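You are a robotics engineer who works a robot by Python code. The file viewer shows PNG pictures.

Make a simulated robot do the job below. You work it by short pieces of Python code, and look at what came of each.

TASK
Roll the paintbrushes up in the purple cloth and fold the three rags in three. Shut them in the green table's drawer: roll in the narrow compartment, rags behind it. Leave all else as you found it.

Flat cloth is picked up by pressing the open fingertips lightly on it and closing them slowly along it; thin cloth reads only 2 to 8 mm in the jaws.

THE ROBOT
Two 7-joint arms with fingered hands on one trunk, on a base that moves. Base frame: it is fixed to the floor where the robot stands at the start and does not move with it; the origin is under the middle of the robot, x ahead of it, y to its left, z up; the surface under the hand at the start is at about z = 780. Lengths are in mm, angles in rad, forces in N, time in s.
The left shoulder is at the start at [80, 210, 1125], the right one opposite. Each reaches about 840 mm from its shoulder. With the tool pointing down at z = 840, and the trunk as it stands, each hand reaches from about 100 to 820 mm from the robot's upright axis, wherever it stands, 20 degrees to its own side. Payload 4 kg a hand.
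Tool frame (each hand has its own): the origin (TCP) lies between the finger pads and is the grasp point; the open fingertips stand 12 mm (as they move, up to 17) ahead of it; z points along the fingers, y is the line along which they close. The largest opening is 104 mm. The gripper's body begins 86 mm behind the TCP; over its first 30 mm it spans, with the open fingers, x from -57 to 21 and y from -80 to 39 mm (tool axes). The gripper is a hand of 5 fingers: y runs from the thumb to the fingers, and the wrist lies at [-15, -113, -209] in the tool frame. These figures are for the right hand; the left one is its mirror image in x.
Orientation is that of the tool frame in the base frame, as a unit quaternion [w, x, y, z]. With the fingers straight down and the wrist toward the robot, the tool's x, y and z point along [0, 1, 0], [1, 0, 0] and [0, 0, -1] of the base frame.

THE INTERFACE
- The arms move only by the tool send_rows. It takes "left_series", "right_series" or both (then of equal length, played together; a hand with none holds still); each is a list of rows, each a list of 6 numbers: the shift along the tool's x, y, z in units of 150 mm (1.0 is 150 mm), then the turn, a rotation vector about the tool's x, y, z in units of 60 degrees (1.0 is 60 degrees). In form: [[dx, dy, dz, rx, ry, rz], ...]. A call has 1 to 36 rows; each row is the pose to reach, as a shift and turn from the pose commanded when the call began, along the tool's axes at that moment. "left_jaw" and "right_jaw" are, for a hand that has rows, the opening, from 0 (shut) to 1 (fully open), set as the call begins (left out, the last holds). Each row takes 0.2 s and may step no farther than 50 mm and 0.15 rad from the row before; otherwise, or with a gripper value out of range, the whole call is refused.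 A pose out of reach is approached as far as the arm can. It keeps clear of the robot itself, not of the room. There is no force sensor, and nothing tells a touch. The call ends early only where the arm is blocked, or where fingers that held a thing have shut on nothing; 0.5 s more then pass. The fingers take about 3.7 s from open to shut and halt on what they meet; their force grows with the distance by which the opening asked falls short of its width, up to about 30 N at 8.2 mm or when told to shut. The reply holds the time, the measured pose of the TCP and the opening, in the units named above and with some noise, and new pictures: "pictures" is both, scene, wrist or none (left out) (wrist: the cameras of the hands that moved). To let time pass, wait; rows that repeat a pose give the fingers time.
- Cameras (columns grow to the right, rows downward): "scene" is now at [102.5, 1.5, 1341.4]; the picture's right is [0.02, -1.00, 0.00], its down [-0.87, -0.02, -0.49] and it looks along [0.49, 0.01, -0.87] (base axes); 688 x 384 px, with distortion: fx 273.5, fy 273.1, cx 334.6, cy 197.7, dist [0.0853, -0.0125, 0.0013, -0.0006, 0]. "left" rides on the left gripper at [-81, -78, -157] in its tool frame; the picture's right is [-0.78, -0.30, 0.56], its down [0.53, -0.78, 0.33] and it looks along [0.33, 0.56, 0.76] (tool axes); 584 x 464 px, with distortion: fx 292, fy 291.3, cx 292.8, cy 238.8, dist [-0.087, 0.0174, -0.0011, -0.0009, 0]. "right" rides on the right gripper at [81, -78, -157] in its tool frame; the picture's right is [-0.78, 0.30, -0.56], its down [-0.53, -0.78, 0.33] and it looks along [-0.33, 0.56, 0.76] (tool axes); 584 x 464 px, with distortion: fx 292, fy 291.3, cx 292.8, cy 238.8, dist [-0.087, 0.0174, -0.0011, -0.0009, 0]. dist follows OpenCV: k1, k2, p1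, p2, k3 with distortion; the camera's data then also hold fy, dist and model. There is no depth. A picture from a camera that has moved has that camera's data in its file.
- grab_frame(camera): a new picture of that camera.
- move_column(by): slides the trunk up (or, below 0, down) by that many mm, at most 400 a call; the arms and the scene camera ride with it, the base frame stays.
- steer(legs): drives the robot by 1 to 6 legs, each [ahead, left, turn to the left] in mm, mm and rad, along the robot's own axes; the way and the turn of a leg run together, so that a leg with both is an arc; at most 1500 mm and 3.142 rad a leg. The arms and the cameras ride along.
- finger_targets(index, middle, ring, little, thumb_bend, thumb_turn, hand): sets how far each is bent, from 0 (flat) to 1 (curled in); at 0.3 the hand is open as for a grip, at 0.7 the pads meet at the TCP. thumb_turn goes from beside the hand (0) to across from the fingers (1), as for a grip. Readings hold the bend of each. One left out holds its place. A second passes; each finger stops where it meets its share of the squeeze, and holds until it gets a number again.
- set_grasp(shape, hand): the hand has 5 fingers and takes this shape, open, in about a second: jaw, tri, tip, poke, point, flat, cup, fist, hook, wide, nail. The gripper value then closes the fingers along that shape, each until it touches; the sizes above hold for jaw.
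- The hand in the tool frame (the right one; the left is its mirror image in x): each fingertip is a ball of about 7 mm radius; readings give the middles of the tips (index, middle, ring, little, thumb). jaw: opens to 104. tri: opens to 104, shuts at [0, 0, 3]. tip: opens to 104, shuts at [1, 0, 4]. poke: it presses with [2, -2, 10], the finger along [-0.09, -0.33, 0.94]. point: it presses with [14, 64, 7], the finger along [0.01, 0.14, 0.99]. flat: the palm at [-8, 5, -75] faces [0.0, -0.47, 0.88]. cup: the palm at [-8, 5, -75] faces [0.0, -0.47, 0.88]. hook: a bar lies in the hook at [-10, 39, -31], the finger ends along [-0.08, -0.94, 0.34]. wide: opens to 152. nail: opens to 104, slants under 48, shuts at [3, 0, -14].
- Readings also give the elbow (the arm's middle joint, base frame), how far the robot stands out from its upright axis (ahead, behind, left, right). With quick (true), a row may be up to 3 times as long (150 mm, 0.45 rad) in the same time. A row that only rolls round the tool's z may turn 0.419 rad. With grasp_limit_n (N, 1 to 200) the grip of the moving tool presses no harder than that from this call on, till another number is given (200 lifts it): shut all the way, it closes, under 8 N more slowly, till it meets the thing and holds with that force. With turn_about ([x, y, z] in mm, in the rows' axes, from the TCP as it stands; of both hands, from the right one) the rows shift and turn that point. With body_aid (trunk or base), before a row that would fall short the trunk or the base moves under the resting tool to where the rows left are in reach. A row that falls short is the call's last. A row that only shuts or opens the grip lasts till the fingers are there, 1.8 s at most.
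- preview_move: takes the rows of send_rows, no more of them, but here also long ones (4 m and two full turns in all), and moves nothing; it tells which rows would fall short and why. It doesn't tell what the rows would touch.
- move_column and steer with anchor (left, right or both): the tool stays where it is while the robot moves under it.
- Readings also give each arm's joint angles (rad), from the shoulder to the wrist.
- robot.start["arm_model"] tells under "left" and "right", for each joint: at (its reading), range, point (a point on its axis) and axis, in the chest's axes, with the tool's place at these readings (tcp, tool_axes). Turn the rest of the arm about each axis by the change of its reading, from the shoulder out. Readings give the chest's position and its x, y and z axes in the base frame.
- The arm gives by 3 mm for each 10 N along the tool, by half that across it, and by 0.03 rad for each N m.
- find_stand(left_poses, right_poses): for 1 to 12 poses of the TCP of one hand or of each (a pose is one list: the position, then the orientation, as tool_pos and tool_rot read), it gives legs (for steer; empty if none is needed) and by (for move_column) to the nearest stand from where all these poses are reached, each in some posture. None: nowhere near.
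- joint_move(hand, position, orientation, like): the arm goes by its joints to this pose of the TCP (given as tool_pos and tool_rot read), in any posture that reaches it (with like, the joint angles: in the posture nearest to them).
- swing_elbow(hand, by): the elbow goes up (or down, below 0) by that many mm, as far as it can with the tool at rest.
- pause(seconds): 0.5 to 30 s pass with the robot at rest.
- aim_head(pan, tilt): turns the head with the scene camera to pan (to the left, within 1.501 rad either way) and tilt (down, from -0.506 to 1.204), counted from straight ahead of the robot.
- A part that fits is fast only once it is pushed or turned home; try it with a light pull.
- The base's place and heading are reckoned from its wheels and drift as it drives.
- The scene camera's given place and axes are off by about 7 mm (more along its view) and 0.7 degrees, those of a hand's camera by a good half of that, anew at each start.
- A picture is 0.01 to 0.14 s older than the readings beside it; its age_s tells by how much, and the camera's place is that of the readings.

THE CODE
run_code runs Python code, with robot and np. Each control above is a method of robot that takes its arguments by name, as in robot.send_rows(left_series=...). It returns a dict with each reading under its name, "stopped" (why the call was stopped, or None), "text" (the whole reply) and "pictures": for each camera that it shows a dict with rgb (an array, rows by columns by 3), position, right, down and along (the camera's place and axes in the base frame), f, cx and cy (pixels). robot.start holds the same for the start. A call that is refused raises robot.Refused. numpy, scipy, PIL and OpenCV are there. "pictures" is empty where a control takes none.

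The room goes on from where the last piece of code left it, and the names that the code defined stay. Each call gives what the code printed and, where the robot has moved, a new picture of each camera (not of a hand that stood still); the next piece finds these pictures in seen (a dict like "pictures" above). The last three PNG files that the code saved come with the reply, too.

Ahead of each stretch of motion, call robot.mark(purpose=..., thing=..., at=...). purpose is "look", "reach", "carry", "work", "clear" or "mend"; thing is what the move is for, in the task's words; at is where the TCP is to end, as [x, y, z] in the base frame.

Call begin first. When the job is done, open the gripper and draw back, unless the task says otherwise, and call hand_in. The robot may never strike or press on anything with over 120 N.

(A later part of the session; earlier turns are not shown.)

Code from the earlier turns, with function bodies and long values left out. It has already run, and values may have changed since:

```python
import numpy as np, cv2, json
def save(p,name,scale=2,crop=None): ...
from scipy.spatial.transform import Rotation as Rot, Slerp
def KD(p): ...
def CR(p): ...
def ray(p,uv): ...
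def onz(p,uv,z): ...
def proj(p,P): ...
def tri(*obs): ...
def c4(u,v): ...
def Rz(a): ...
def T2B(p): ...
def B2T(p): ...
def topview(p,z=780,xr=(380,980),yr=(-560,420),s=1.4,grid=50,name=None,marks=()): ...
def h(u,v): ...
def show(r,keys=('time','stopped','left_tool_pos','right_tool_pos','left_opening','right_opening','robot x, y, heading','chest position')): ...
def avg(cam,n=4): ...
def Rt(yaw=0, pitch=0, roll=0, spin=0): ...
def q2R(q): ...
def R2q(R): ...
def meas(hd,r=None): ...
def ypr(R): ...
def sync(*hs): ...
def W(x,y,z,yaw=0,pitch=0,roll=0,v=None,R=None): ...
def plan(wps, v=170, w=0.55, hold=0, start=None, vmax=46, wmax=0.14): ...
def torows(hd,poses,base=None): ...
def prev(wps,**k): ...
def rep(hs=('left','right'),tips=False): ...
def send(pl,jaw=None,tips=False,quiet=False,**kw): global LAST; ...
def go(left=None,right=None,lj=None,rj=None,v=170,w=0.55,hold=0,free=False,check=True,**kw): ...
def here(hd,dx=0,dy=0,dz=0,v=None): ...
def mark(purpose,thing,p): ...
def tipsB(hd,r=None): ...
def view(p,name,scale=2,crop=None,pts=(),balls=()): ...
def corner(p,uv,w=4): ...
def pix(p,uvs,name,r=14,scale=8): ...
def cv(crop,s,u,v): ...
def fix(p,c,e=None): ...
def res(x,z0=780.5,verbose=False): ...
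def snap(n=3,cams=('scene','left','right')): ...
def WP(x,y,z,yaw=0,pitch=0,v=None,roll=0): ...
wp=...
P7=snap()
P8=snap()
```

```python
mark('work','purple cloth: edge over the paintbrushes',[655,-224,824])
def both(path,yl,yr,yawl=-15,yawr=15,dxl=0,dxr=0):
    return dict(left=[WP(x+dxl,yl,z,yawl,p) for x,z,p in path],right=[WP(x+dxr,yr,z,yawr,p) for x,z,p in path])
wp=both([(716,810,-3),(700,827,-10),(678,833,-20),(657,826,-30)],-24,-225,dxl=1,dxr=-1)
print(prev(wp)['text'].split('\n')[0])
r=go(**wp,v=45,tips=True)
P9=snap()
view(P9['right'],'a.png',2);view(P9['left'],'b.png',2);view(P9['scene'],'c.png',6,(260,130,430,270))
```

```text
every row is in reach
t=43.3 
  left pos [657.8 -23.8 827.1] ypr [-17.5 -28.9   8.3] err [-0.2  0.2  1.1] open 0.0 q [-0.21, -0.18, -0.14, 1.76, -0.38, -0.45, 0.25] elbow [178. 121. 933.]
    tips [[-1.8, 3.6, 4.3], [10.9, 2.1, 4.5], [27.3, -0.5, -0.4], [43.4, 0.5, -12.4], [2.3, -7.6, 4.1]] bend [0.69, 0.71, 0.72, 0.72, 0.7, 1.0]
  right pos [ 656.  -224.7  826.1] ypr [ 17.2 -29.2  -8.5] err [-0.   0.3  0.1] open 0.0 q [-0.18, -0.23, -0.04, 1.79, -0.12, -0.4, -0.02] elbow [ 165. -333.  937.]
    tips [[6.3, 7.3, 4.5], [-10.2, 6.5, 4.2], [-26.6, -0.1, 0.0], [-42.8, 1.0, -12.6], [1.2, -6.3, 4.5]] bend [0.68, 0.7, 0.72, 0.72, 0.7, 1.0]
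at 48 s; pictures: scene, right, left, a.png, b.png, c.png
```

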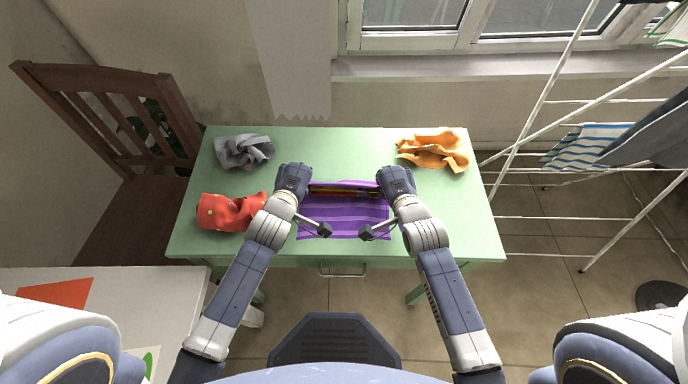

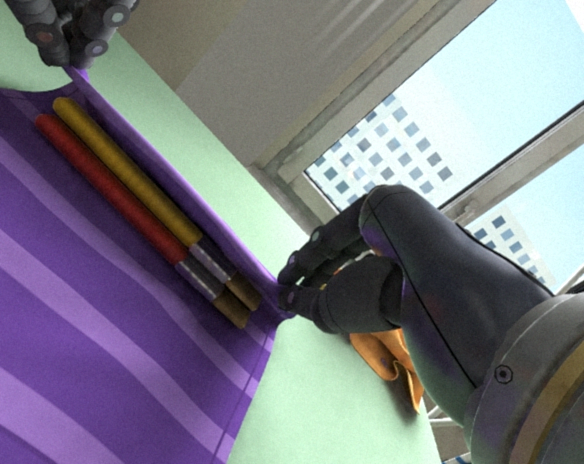

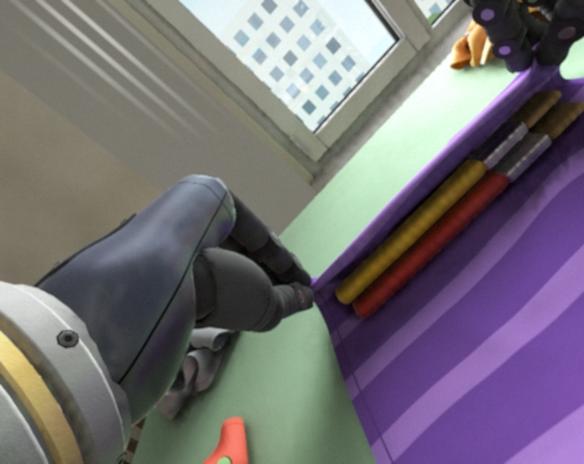

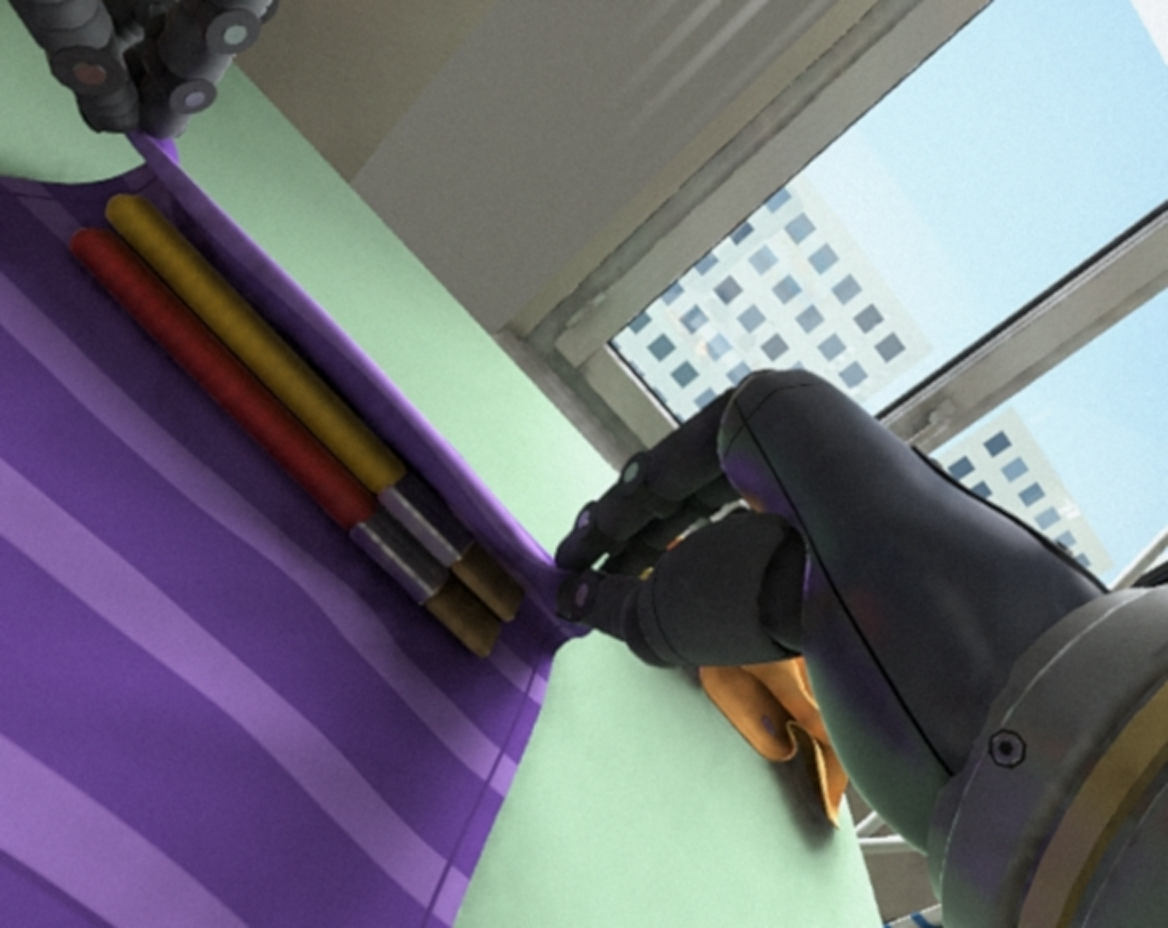

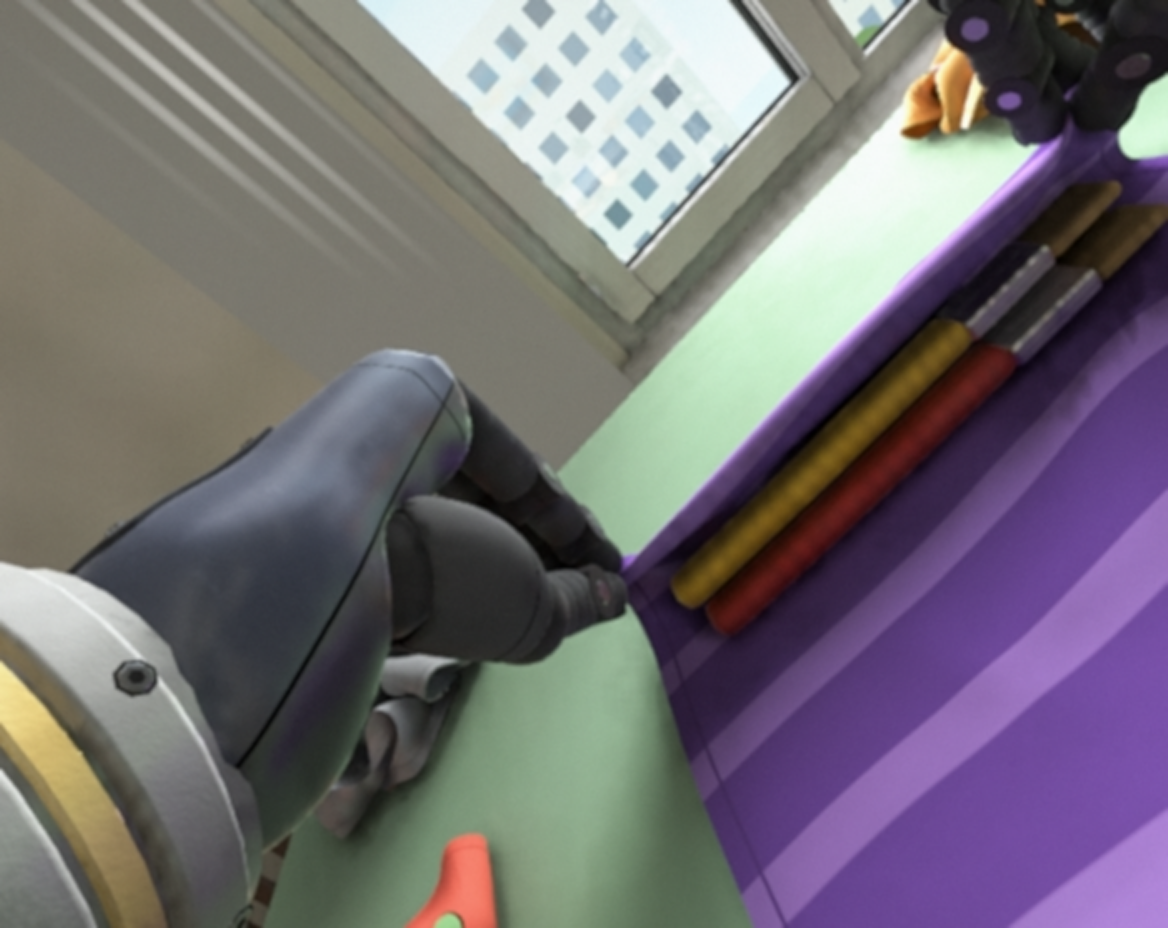

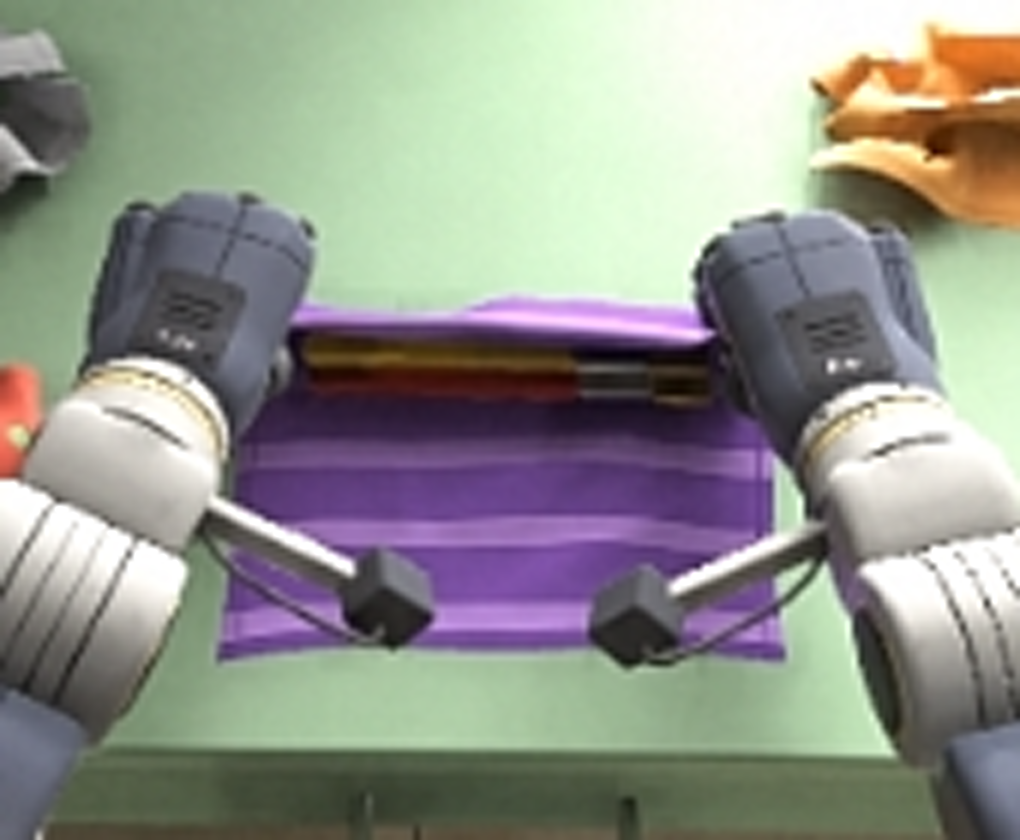

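```python
wp=both([(645,820,-32),(633,809,-35)],-23,-226,dxl=1,dxr=-1)
r=go(**wp,v=35,tips=True)
P9=snap(1)
view(P9['right'],'a.png',3,(0,0,400,400));view(P9['left'],'b.png',3,(184,0,584,400));view(P9['scene'],'c.png',6,(260,130,430,270))
```

```text
t=50.2 
  left pos [633.1 -22.8 810.3] ypr [-18.2 -33.5  10.1] err [-0.9  0.2  1.3] open 0.0 q [-0.03, -0.31, -0.28, 1.72, -0.71, -0.23, 0.5] elbow [141. 113. 945.]
    tips [[-1.8, 3.6, 4.3], [10.9, 2.1, 4.5], [27.3, -0.5, -0.4], [43.4, 0.5, -12.4], [2.3, -7.6, 4.1]] bend [0.69, 0.71, 0.72, 0.72, 0.7, 1.0]
  right pos [ 632.8 -225.3  811.6] ypr [ 18.2 -34.1 -10. ] err [0.8 0.7 2.6] open 0.0 q [-0.1, -0.34, -0.1, 1.75, -0.22, -0.16, 0.04] elbow [ 132. -331.  949.]
    tips [[6.3, 7.3, 4.5], [-10.2, 6.5, 4.2], [-26.6, -0.1, 0.0], [-42.8, 1.0, -12.6], [1.2, -6.3, 4.5]] bend [0.67, 0.7, 0.72, 0.72, 0.7, 1.0]
at 52 s; pictures: scene, right, left, a.png, b.png, c.png
```

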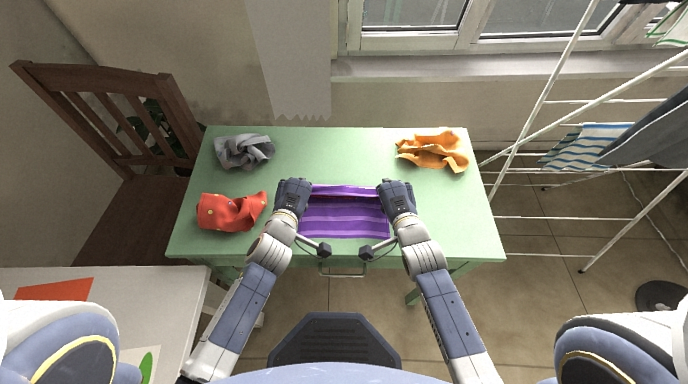

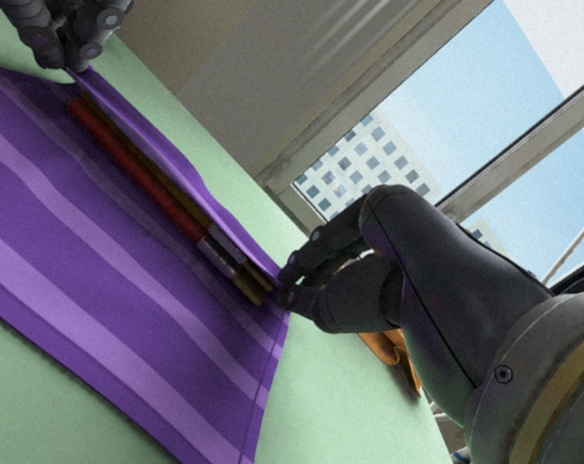

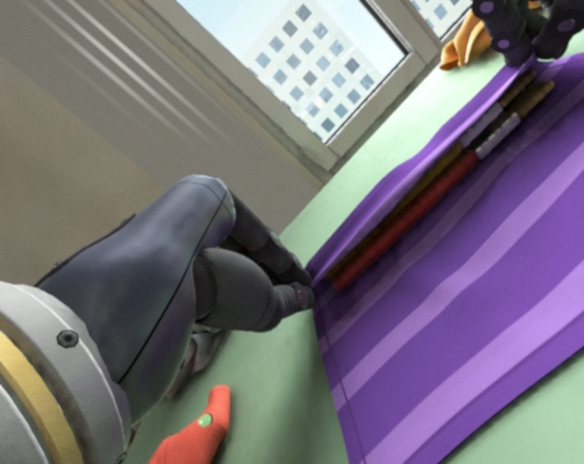

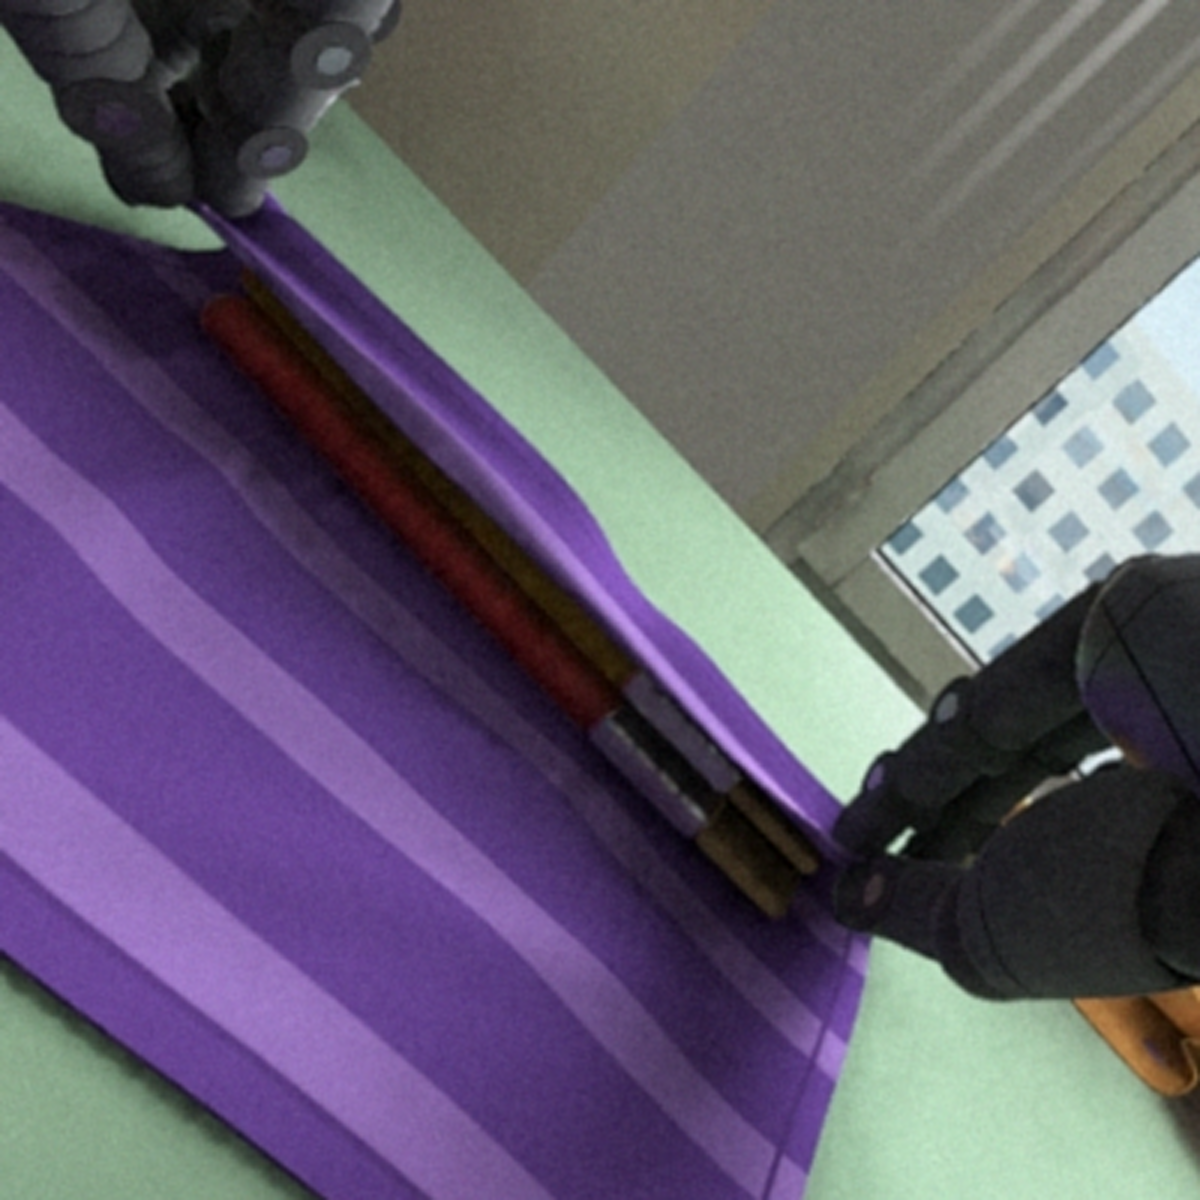

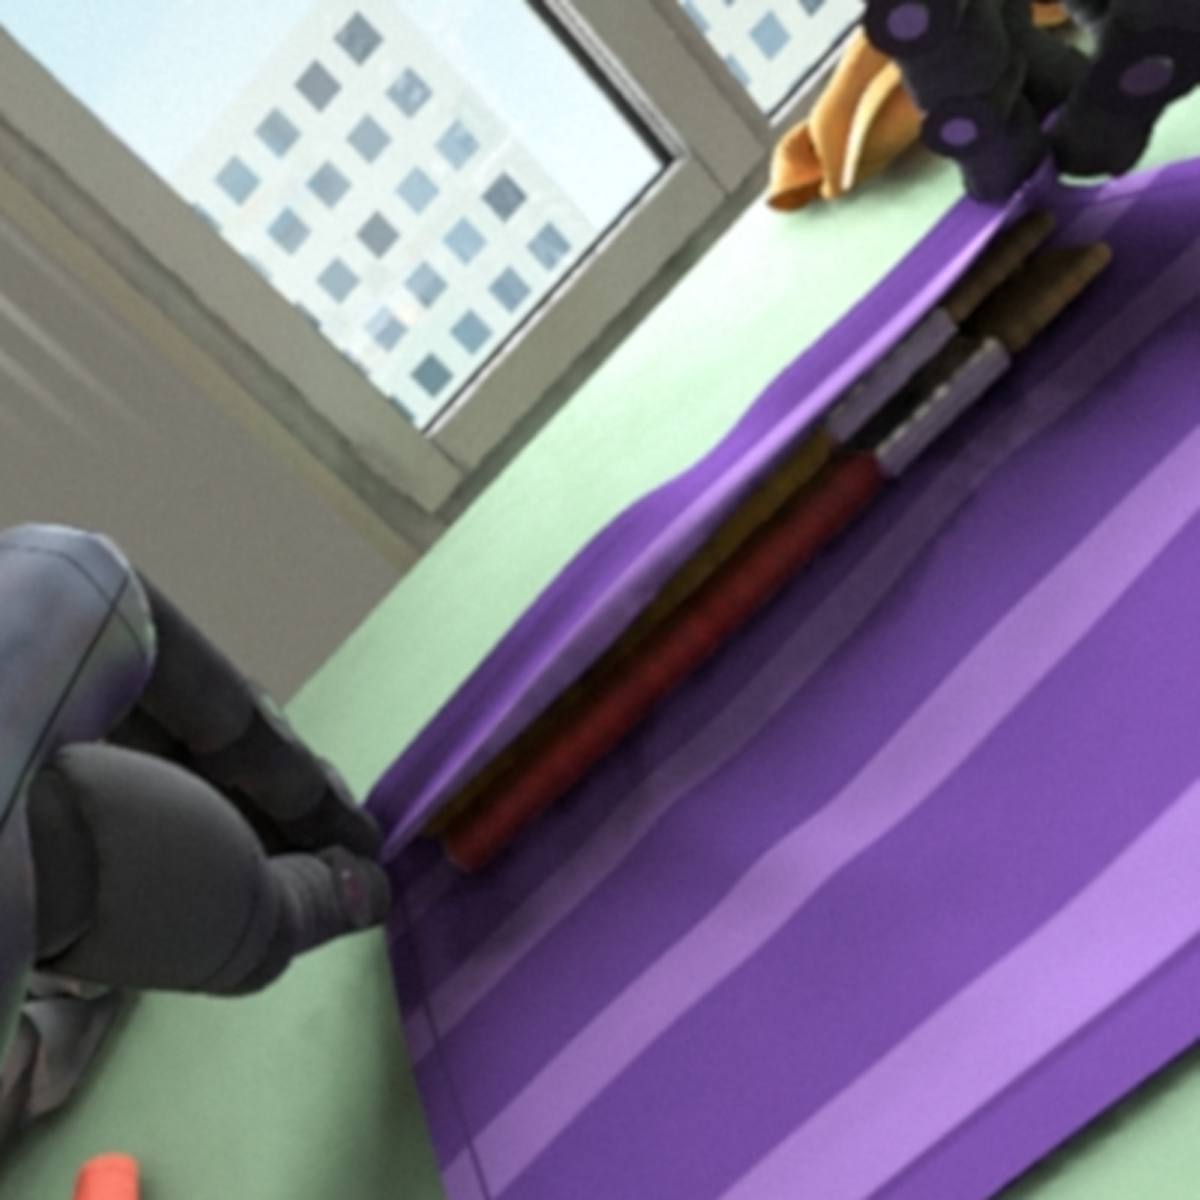

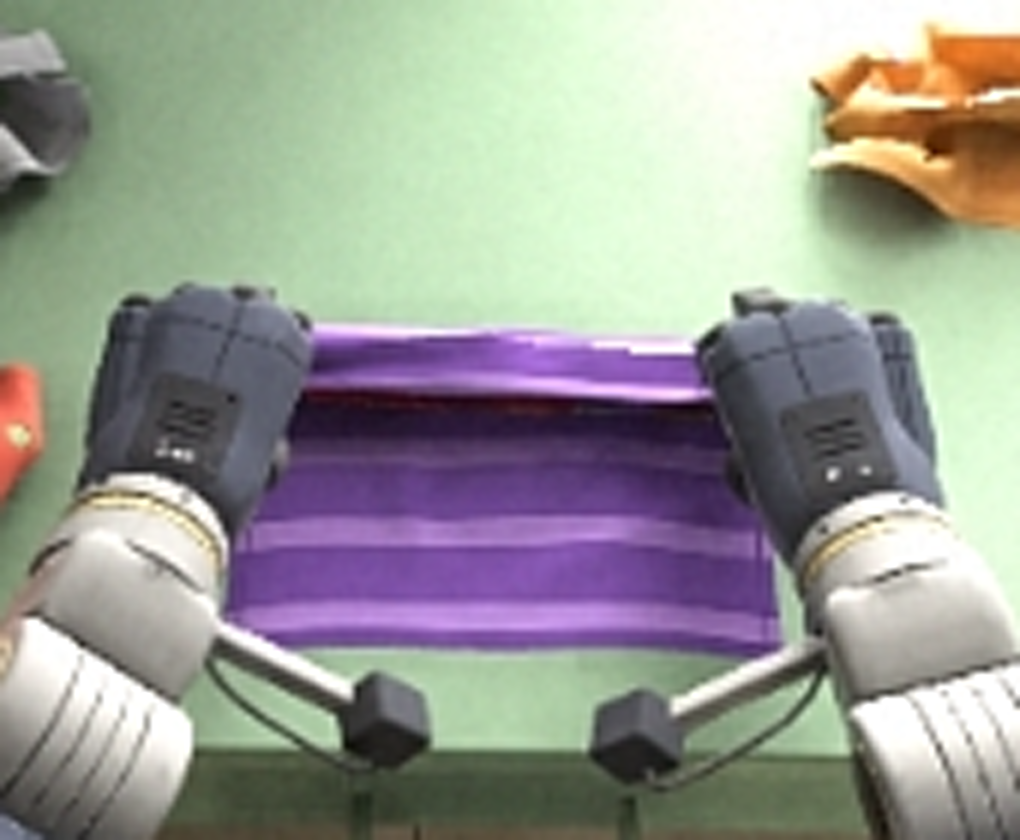

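```python
mark('work','purple cloth: stroke the flap down',[610,-226,812])
r=go(right=[here('right')],rj=22,hold=1,quiet=True)
P9a=snap(1,('left',))
r=go(right=[WP(618,-226,809,15,-30),WP(598,-228,812,15,-22),WP(580,-230,822,15,-15)],v=45,tips=True)
P9=snap(1)
view(P9['right'],'a.png',3,(0,0,400,400));view(P9['left'],'b.png',3,(184,0,584,400));view(P9a['left'],'c.png',3,(184,0,584,400))
```

```text
t=56.2 
  right pos [ 579.9 -229.9  821.6] ypr [ 15.6 -14.8  -4. ] err [-0.1  0.1 -0.4] open 22.0 q [-0.25, -0.35, 0.01, 2.0, -0.04, -0.75, -0.02] elbow [ 134. -346.  949.]
    tips [[5.4, 18.6, 4.0], [-10.9, 18.0, 3.9], [-28.3, 18.8, -0.1], [-43.4, 20.7, -12.0], [0.3, -18.6, 3.0]] bend [0.62, 0.61, 0.62, 0.61, 0.62, 1.0]
at 58 s; pictures: scene, right, a.png, b.png, c.png
```

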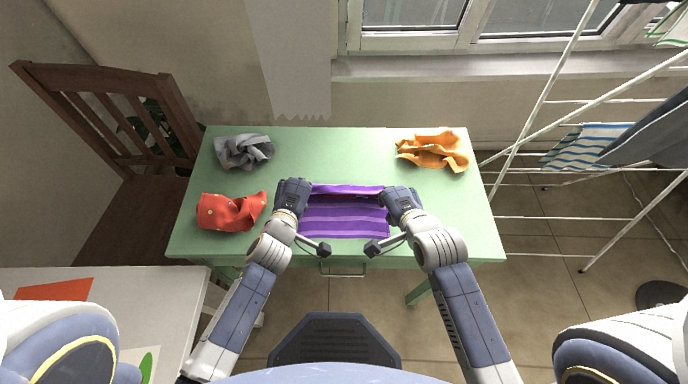

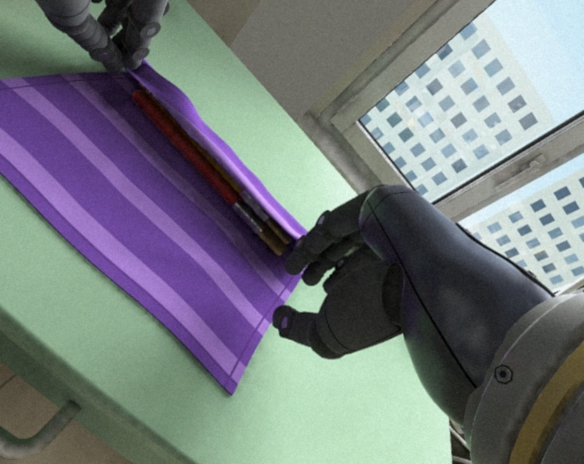

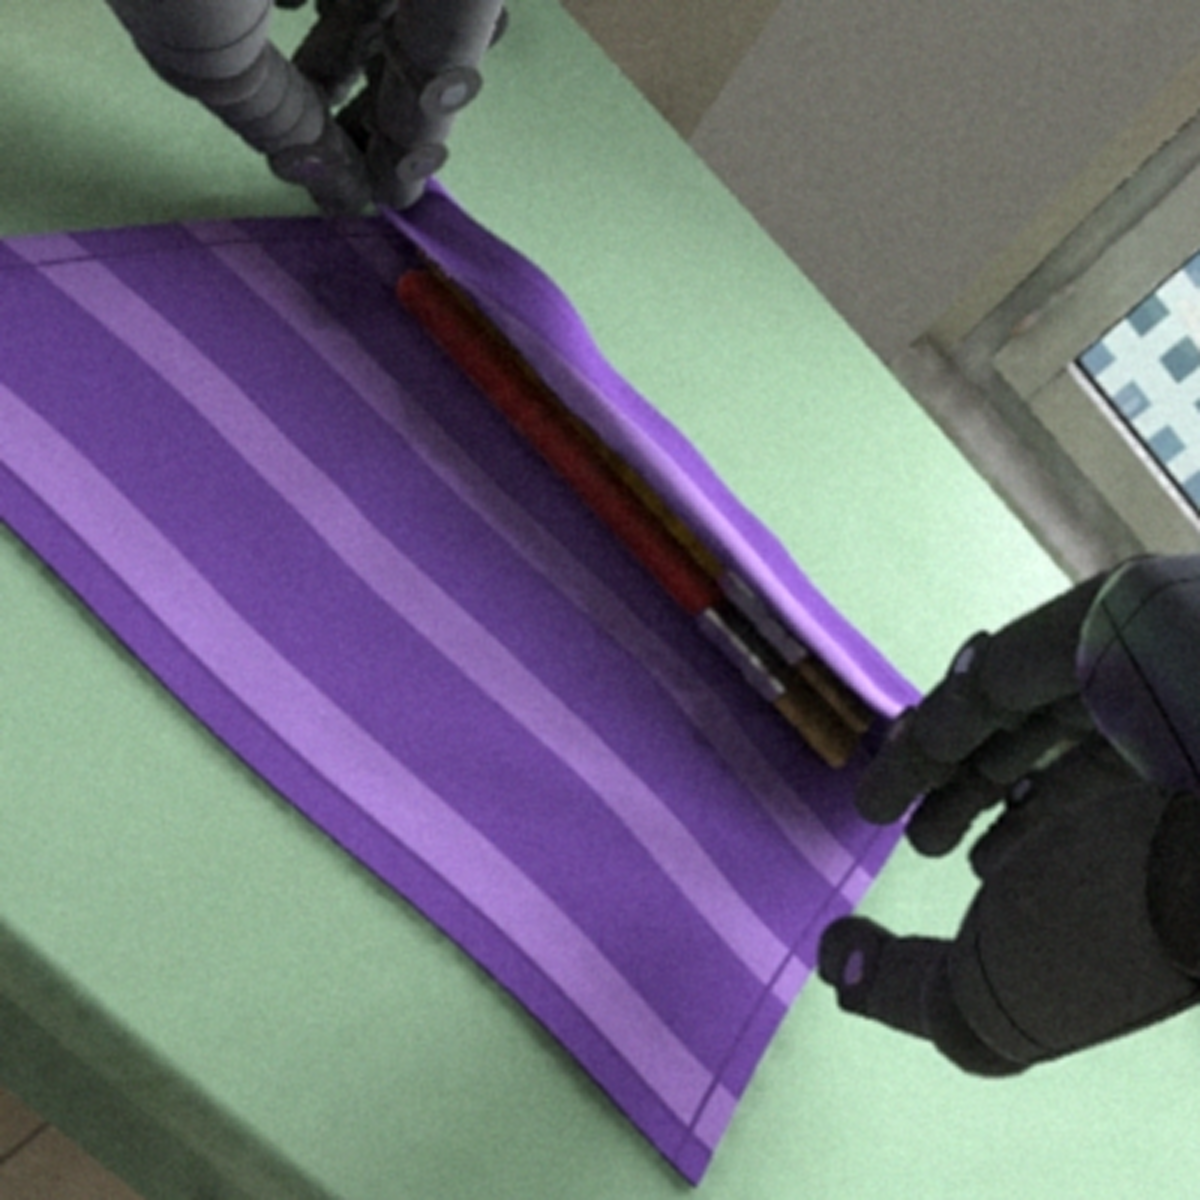

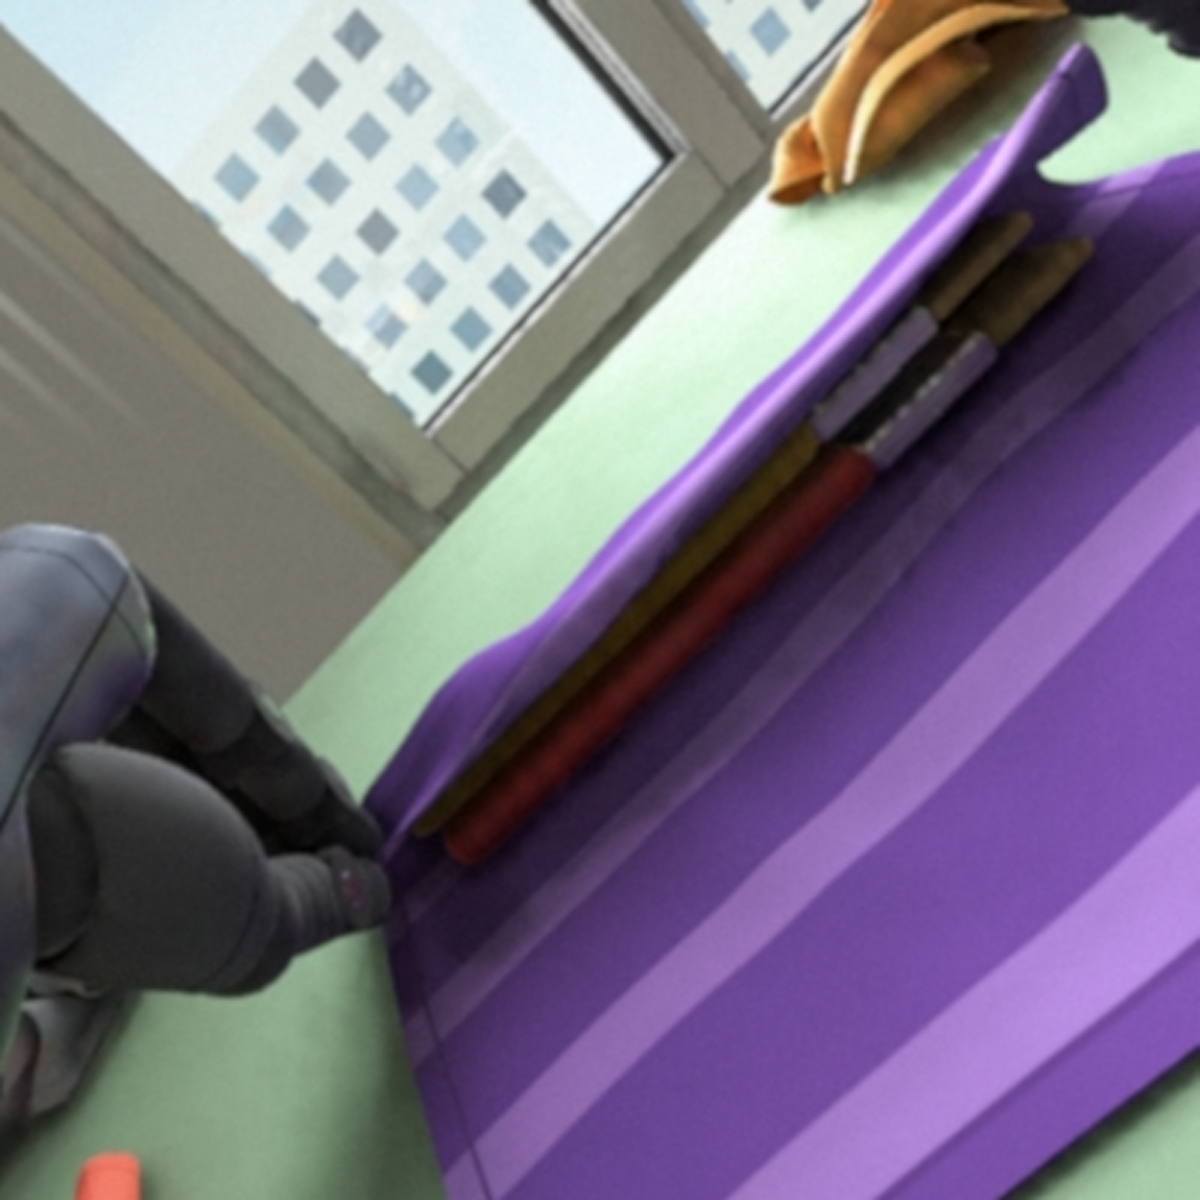

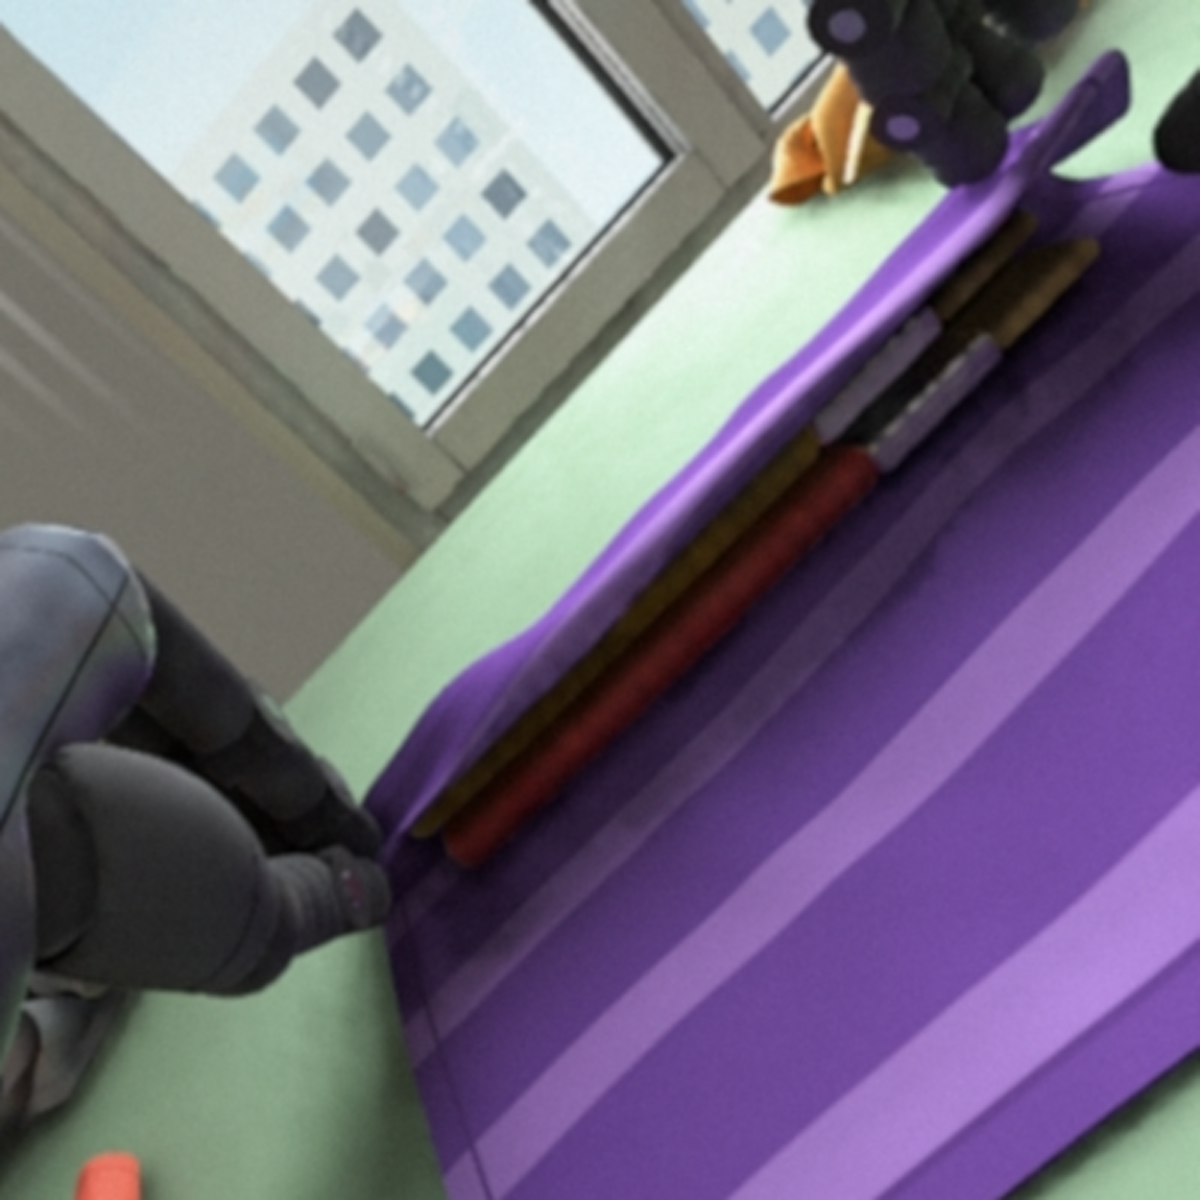

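```python
P9=snap(4)
fs=view(P9['scene'],'a.png',10,(295,165,405,245))
fr=view(P9['right'],'b.png',5,(110,40,330,290))
fl=view(P9['left'],'c.png',5,(290,0,584,310))
```

```text
at 64 s; pictures: a.png, b.png, c.png
```

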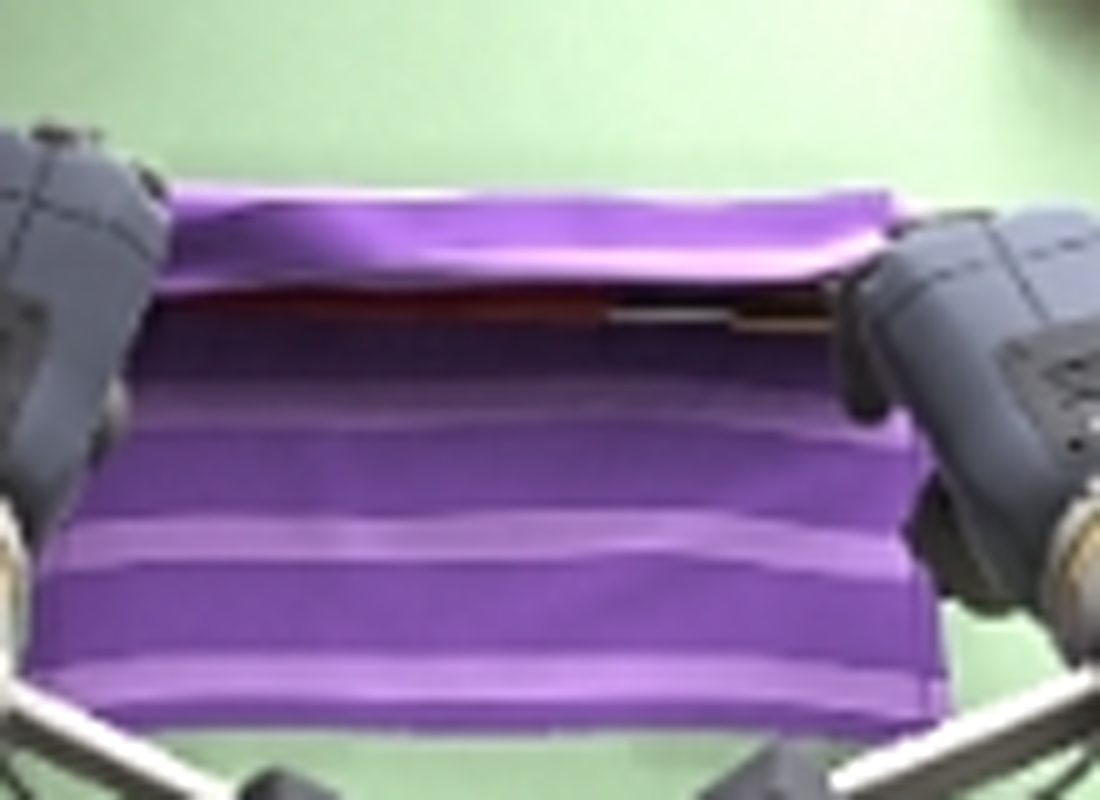

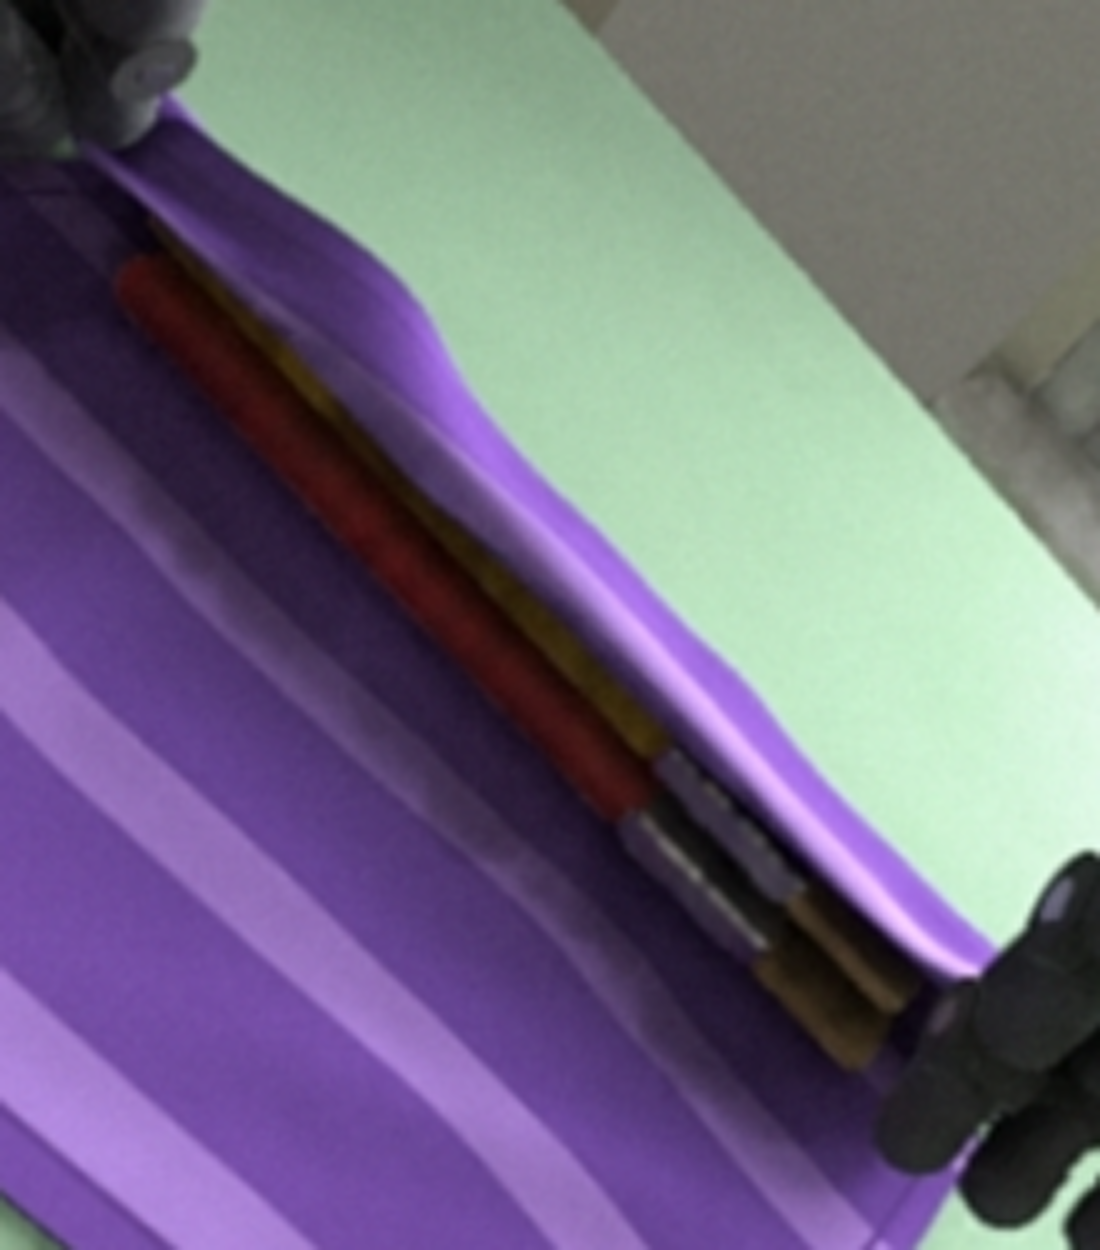

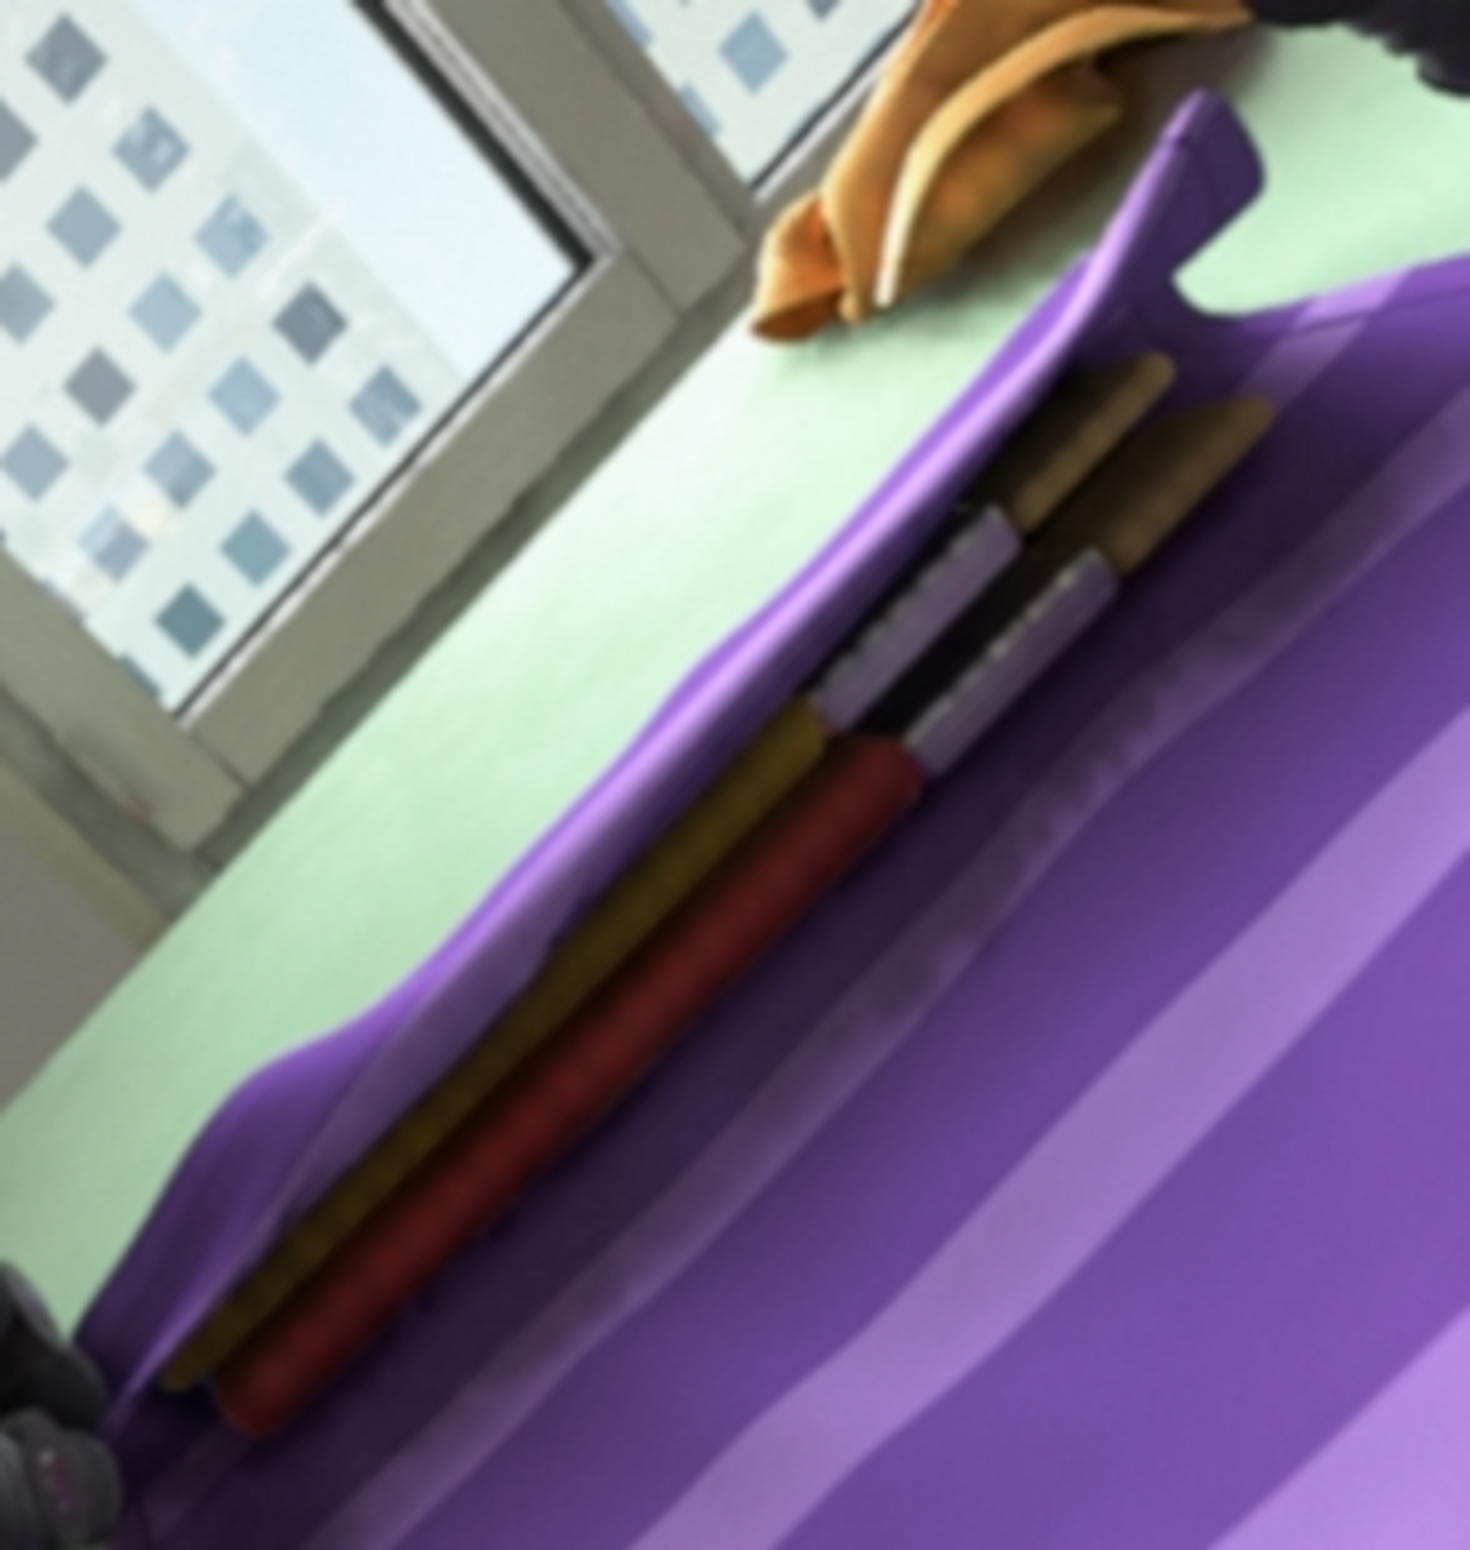

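```python
def xz(*obs):
    A=np.zeros((2,2));b=np.zeros(2);ys=[]
    for p,uv in obs:
        d=B2T(ray(p,uv)[0]);o=B2T(p['position']);d2=d[[0,2]]/np.linalg.norm(d[[0,2]]);M=np.eye(2)-np.outer(d2,d2);A+=M;b+=M@o[[0,2]]
    X=np.linalg.solve(A,b)
    for p,uv in obs:
        d=B2T(ray(p,uv)[0]);o=B2T(p['position']);ys.append(round(o[1]+d[1]*(X[1]-o[2])/d[2]))
    return X,ys
def tT(*obs):
    X,e=tri(*obs); return B2T(X),e
s_,r_,l_=P9['scene'],P9['right'],P9['left']
print('ridge',xz((s_,fs(600,280)),(r_,fr(690,700)),(l_,fl(790,615))))
print('top outline',xz((s_,fs(600,200)),(r_,fr(740,675)),(l_,fl(700,665))))
print('red ferrule start',tT((r_,fr(640,812)),(l_,fl(905,745))))
print('red bristle end',tT((r_,fr(860,1055)),(l_,fl(1262,402))))
print('yel ferrule start',tT((r_,fr(668,752)),(l_,fl(810,695))))
print('yel bristle end',tT((r_,fr(897,998)),(l_,fl(1160,358))))
print('red handle end',tT((r_,fr(125,280)),(l_,fl(250,1415))))
print('far outline at z 800,810',B2T(onz(s_,fs(450,190),800)),B2T(onz(s_,fs(450,190),810)))
print('near edge',B2T(onz(s_,fs(500,732),781)),B2T(onz(s_,fs(945,725),781)),B2T(onz(r_,(232,395),781)))
```

```text
ridge (array([636.7, 814. ]), [-154, -153, -157])
top outline (array([666.5, 805.9]), [-155, -153, -157])
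red ferrule start (array([ 639.3, -160.2,  789.5]), [1.9, 1.9])
red bristle end (array([ 634.5, -216.1,  790.4]), [2.8, 2.8])
yel ferrule start (array([ 641.3, -156.1,  802. ]), [1.0, 1.0])
yel bristle end (array([ 639.3, -212.7,  801.5]), [2.4, 2.4])
red handle end (array([643. , -38.7, 785.6]), [1.2, 1.2])
far outline at z 800,810 [ 671.8 -113.8  800. ] [ 665.6 -113.7  810. ]
near edge [ 521.3 -128.9  781. ] [ 526.2 -242.   781. ] [ 519.7 -243.3  781. ]
at 64 s; pictures: none, as the robot has not moved
```

```python
def TP(tip,off,yaw=0,pitch=0,v=None,roll=0):
    q=WP(0,0,0,yaw,pitch,v,roll); q['p']=np.array(tip,float)-q['R']@np.array(off,float); return q
sync('right')
off=(-3,37,4)
mark('work','purple cloth: turn the hem over',[650,-135,812])
r=go(right=[WP(590,-210,852,10,0),TP((680,-140,838),off,0,15),TP((686,-135,812),off,0,15,v=70),TP((683,-135,798),off,0,15,v=50)],rj=60,v=120,tips=True)
Pa=snap(1,('right','left'))
r=go(right=[TP(t,off,0,15) for t in [(678,-135,801),(672,-135,809),(663,-135,815),(650,-135,817)]],v=30)
Pb=snap(1,('right','left'))
view(Pa['right'],'a.png',3,(100,100,400,400));view(Pb['right'],'b.png',3,(100,100,400,400));view(Pb['left'],'c.png',4,(290,0,584,310))
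```

```text
t=66.7 
  right pos [ 648.7 -131.7  811.9] ypr [-0.2 15.   0. ] err [0.4 0.3 0.5] open 58.9 q [-0.37, 0.4, -0.12, 1.46, -0.13, -1.52, 0.48] elbow [ 344. -282.  941.]
    tips [[6.2, 37.6, 4.7], [-11.1, 37.3, 3.7], [-27.9, 37.5, 0.4], [-43.5, 39.4, -11.7], [0.5, -38.1, 3.0]] bend [0.47, 0.47, 0.47, 0.47, 0.47, 1.0]
t=69.2 
  right pos [ 615.4 -132.4  830.3] ypr [-0.3 15.  -0. ] err [ 0.1 -0.4 -0.1] open 58.9 q [-0.4, 0.33, -0.13, 1.61, -0.15, -1.61, 0.5] elbow [ 325. -288.  935.]
at 70 s; pictures: scene, right, a.png, b.png, c.png
```

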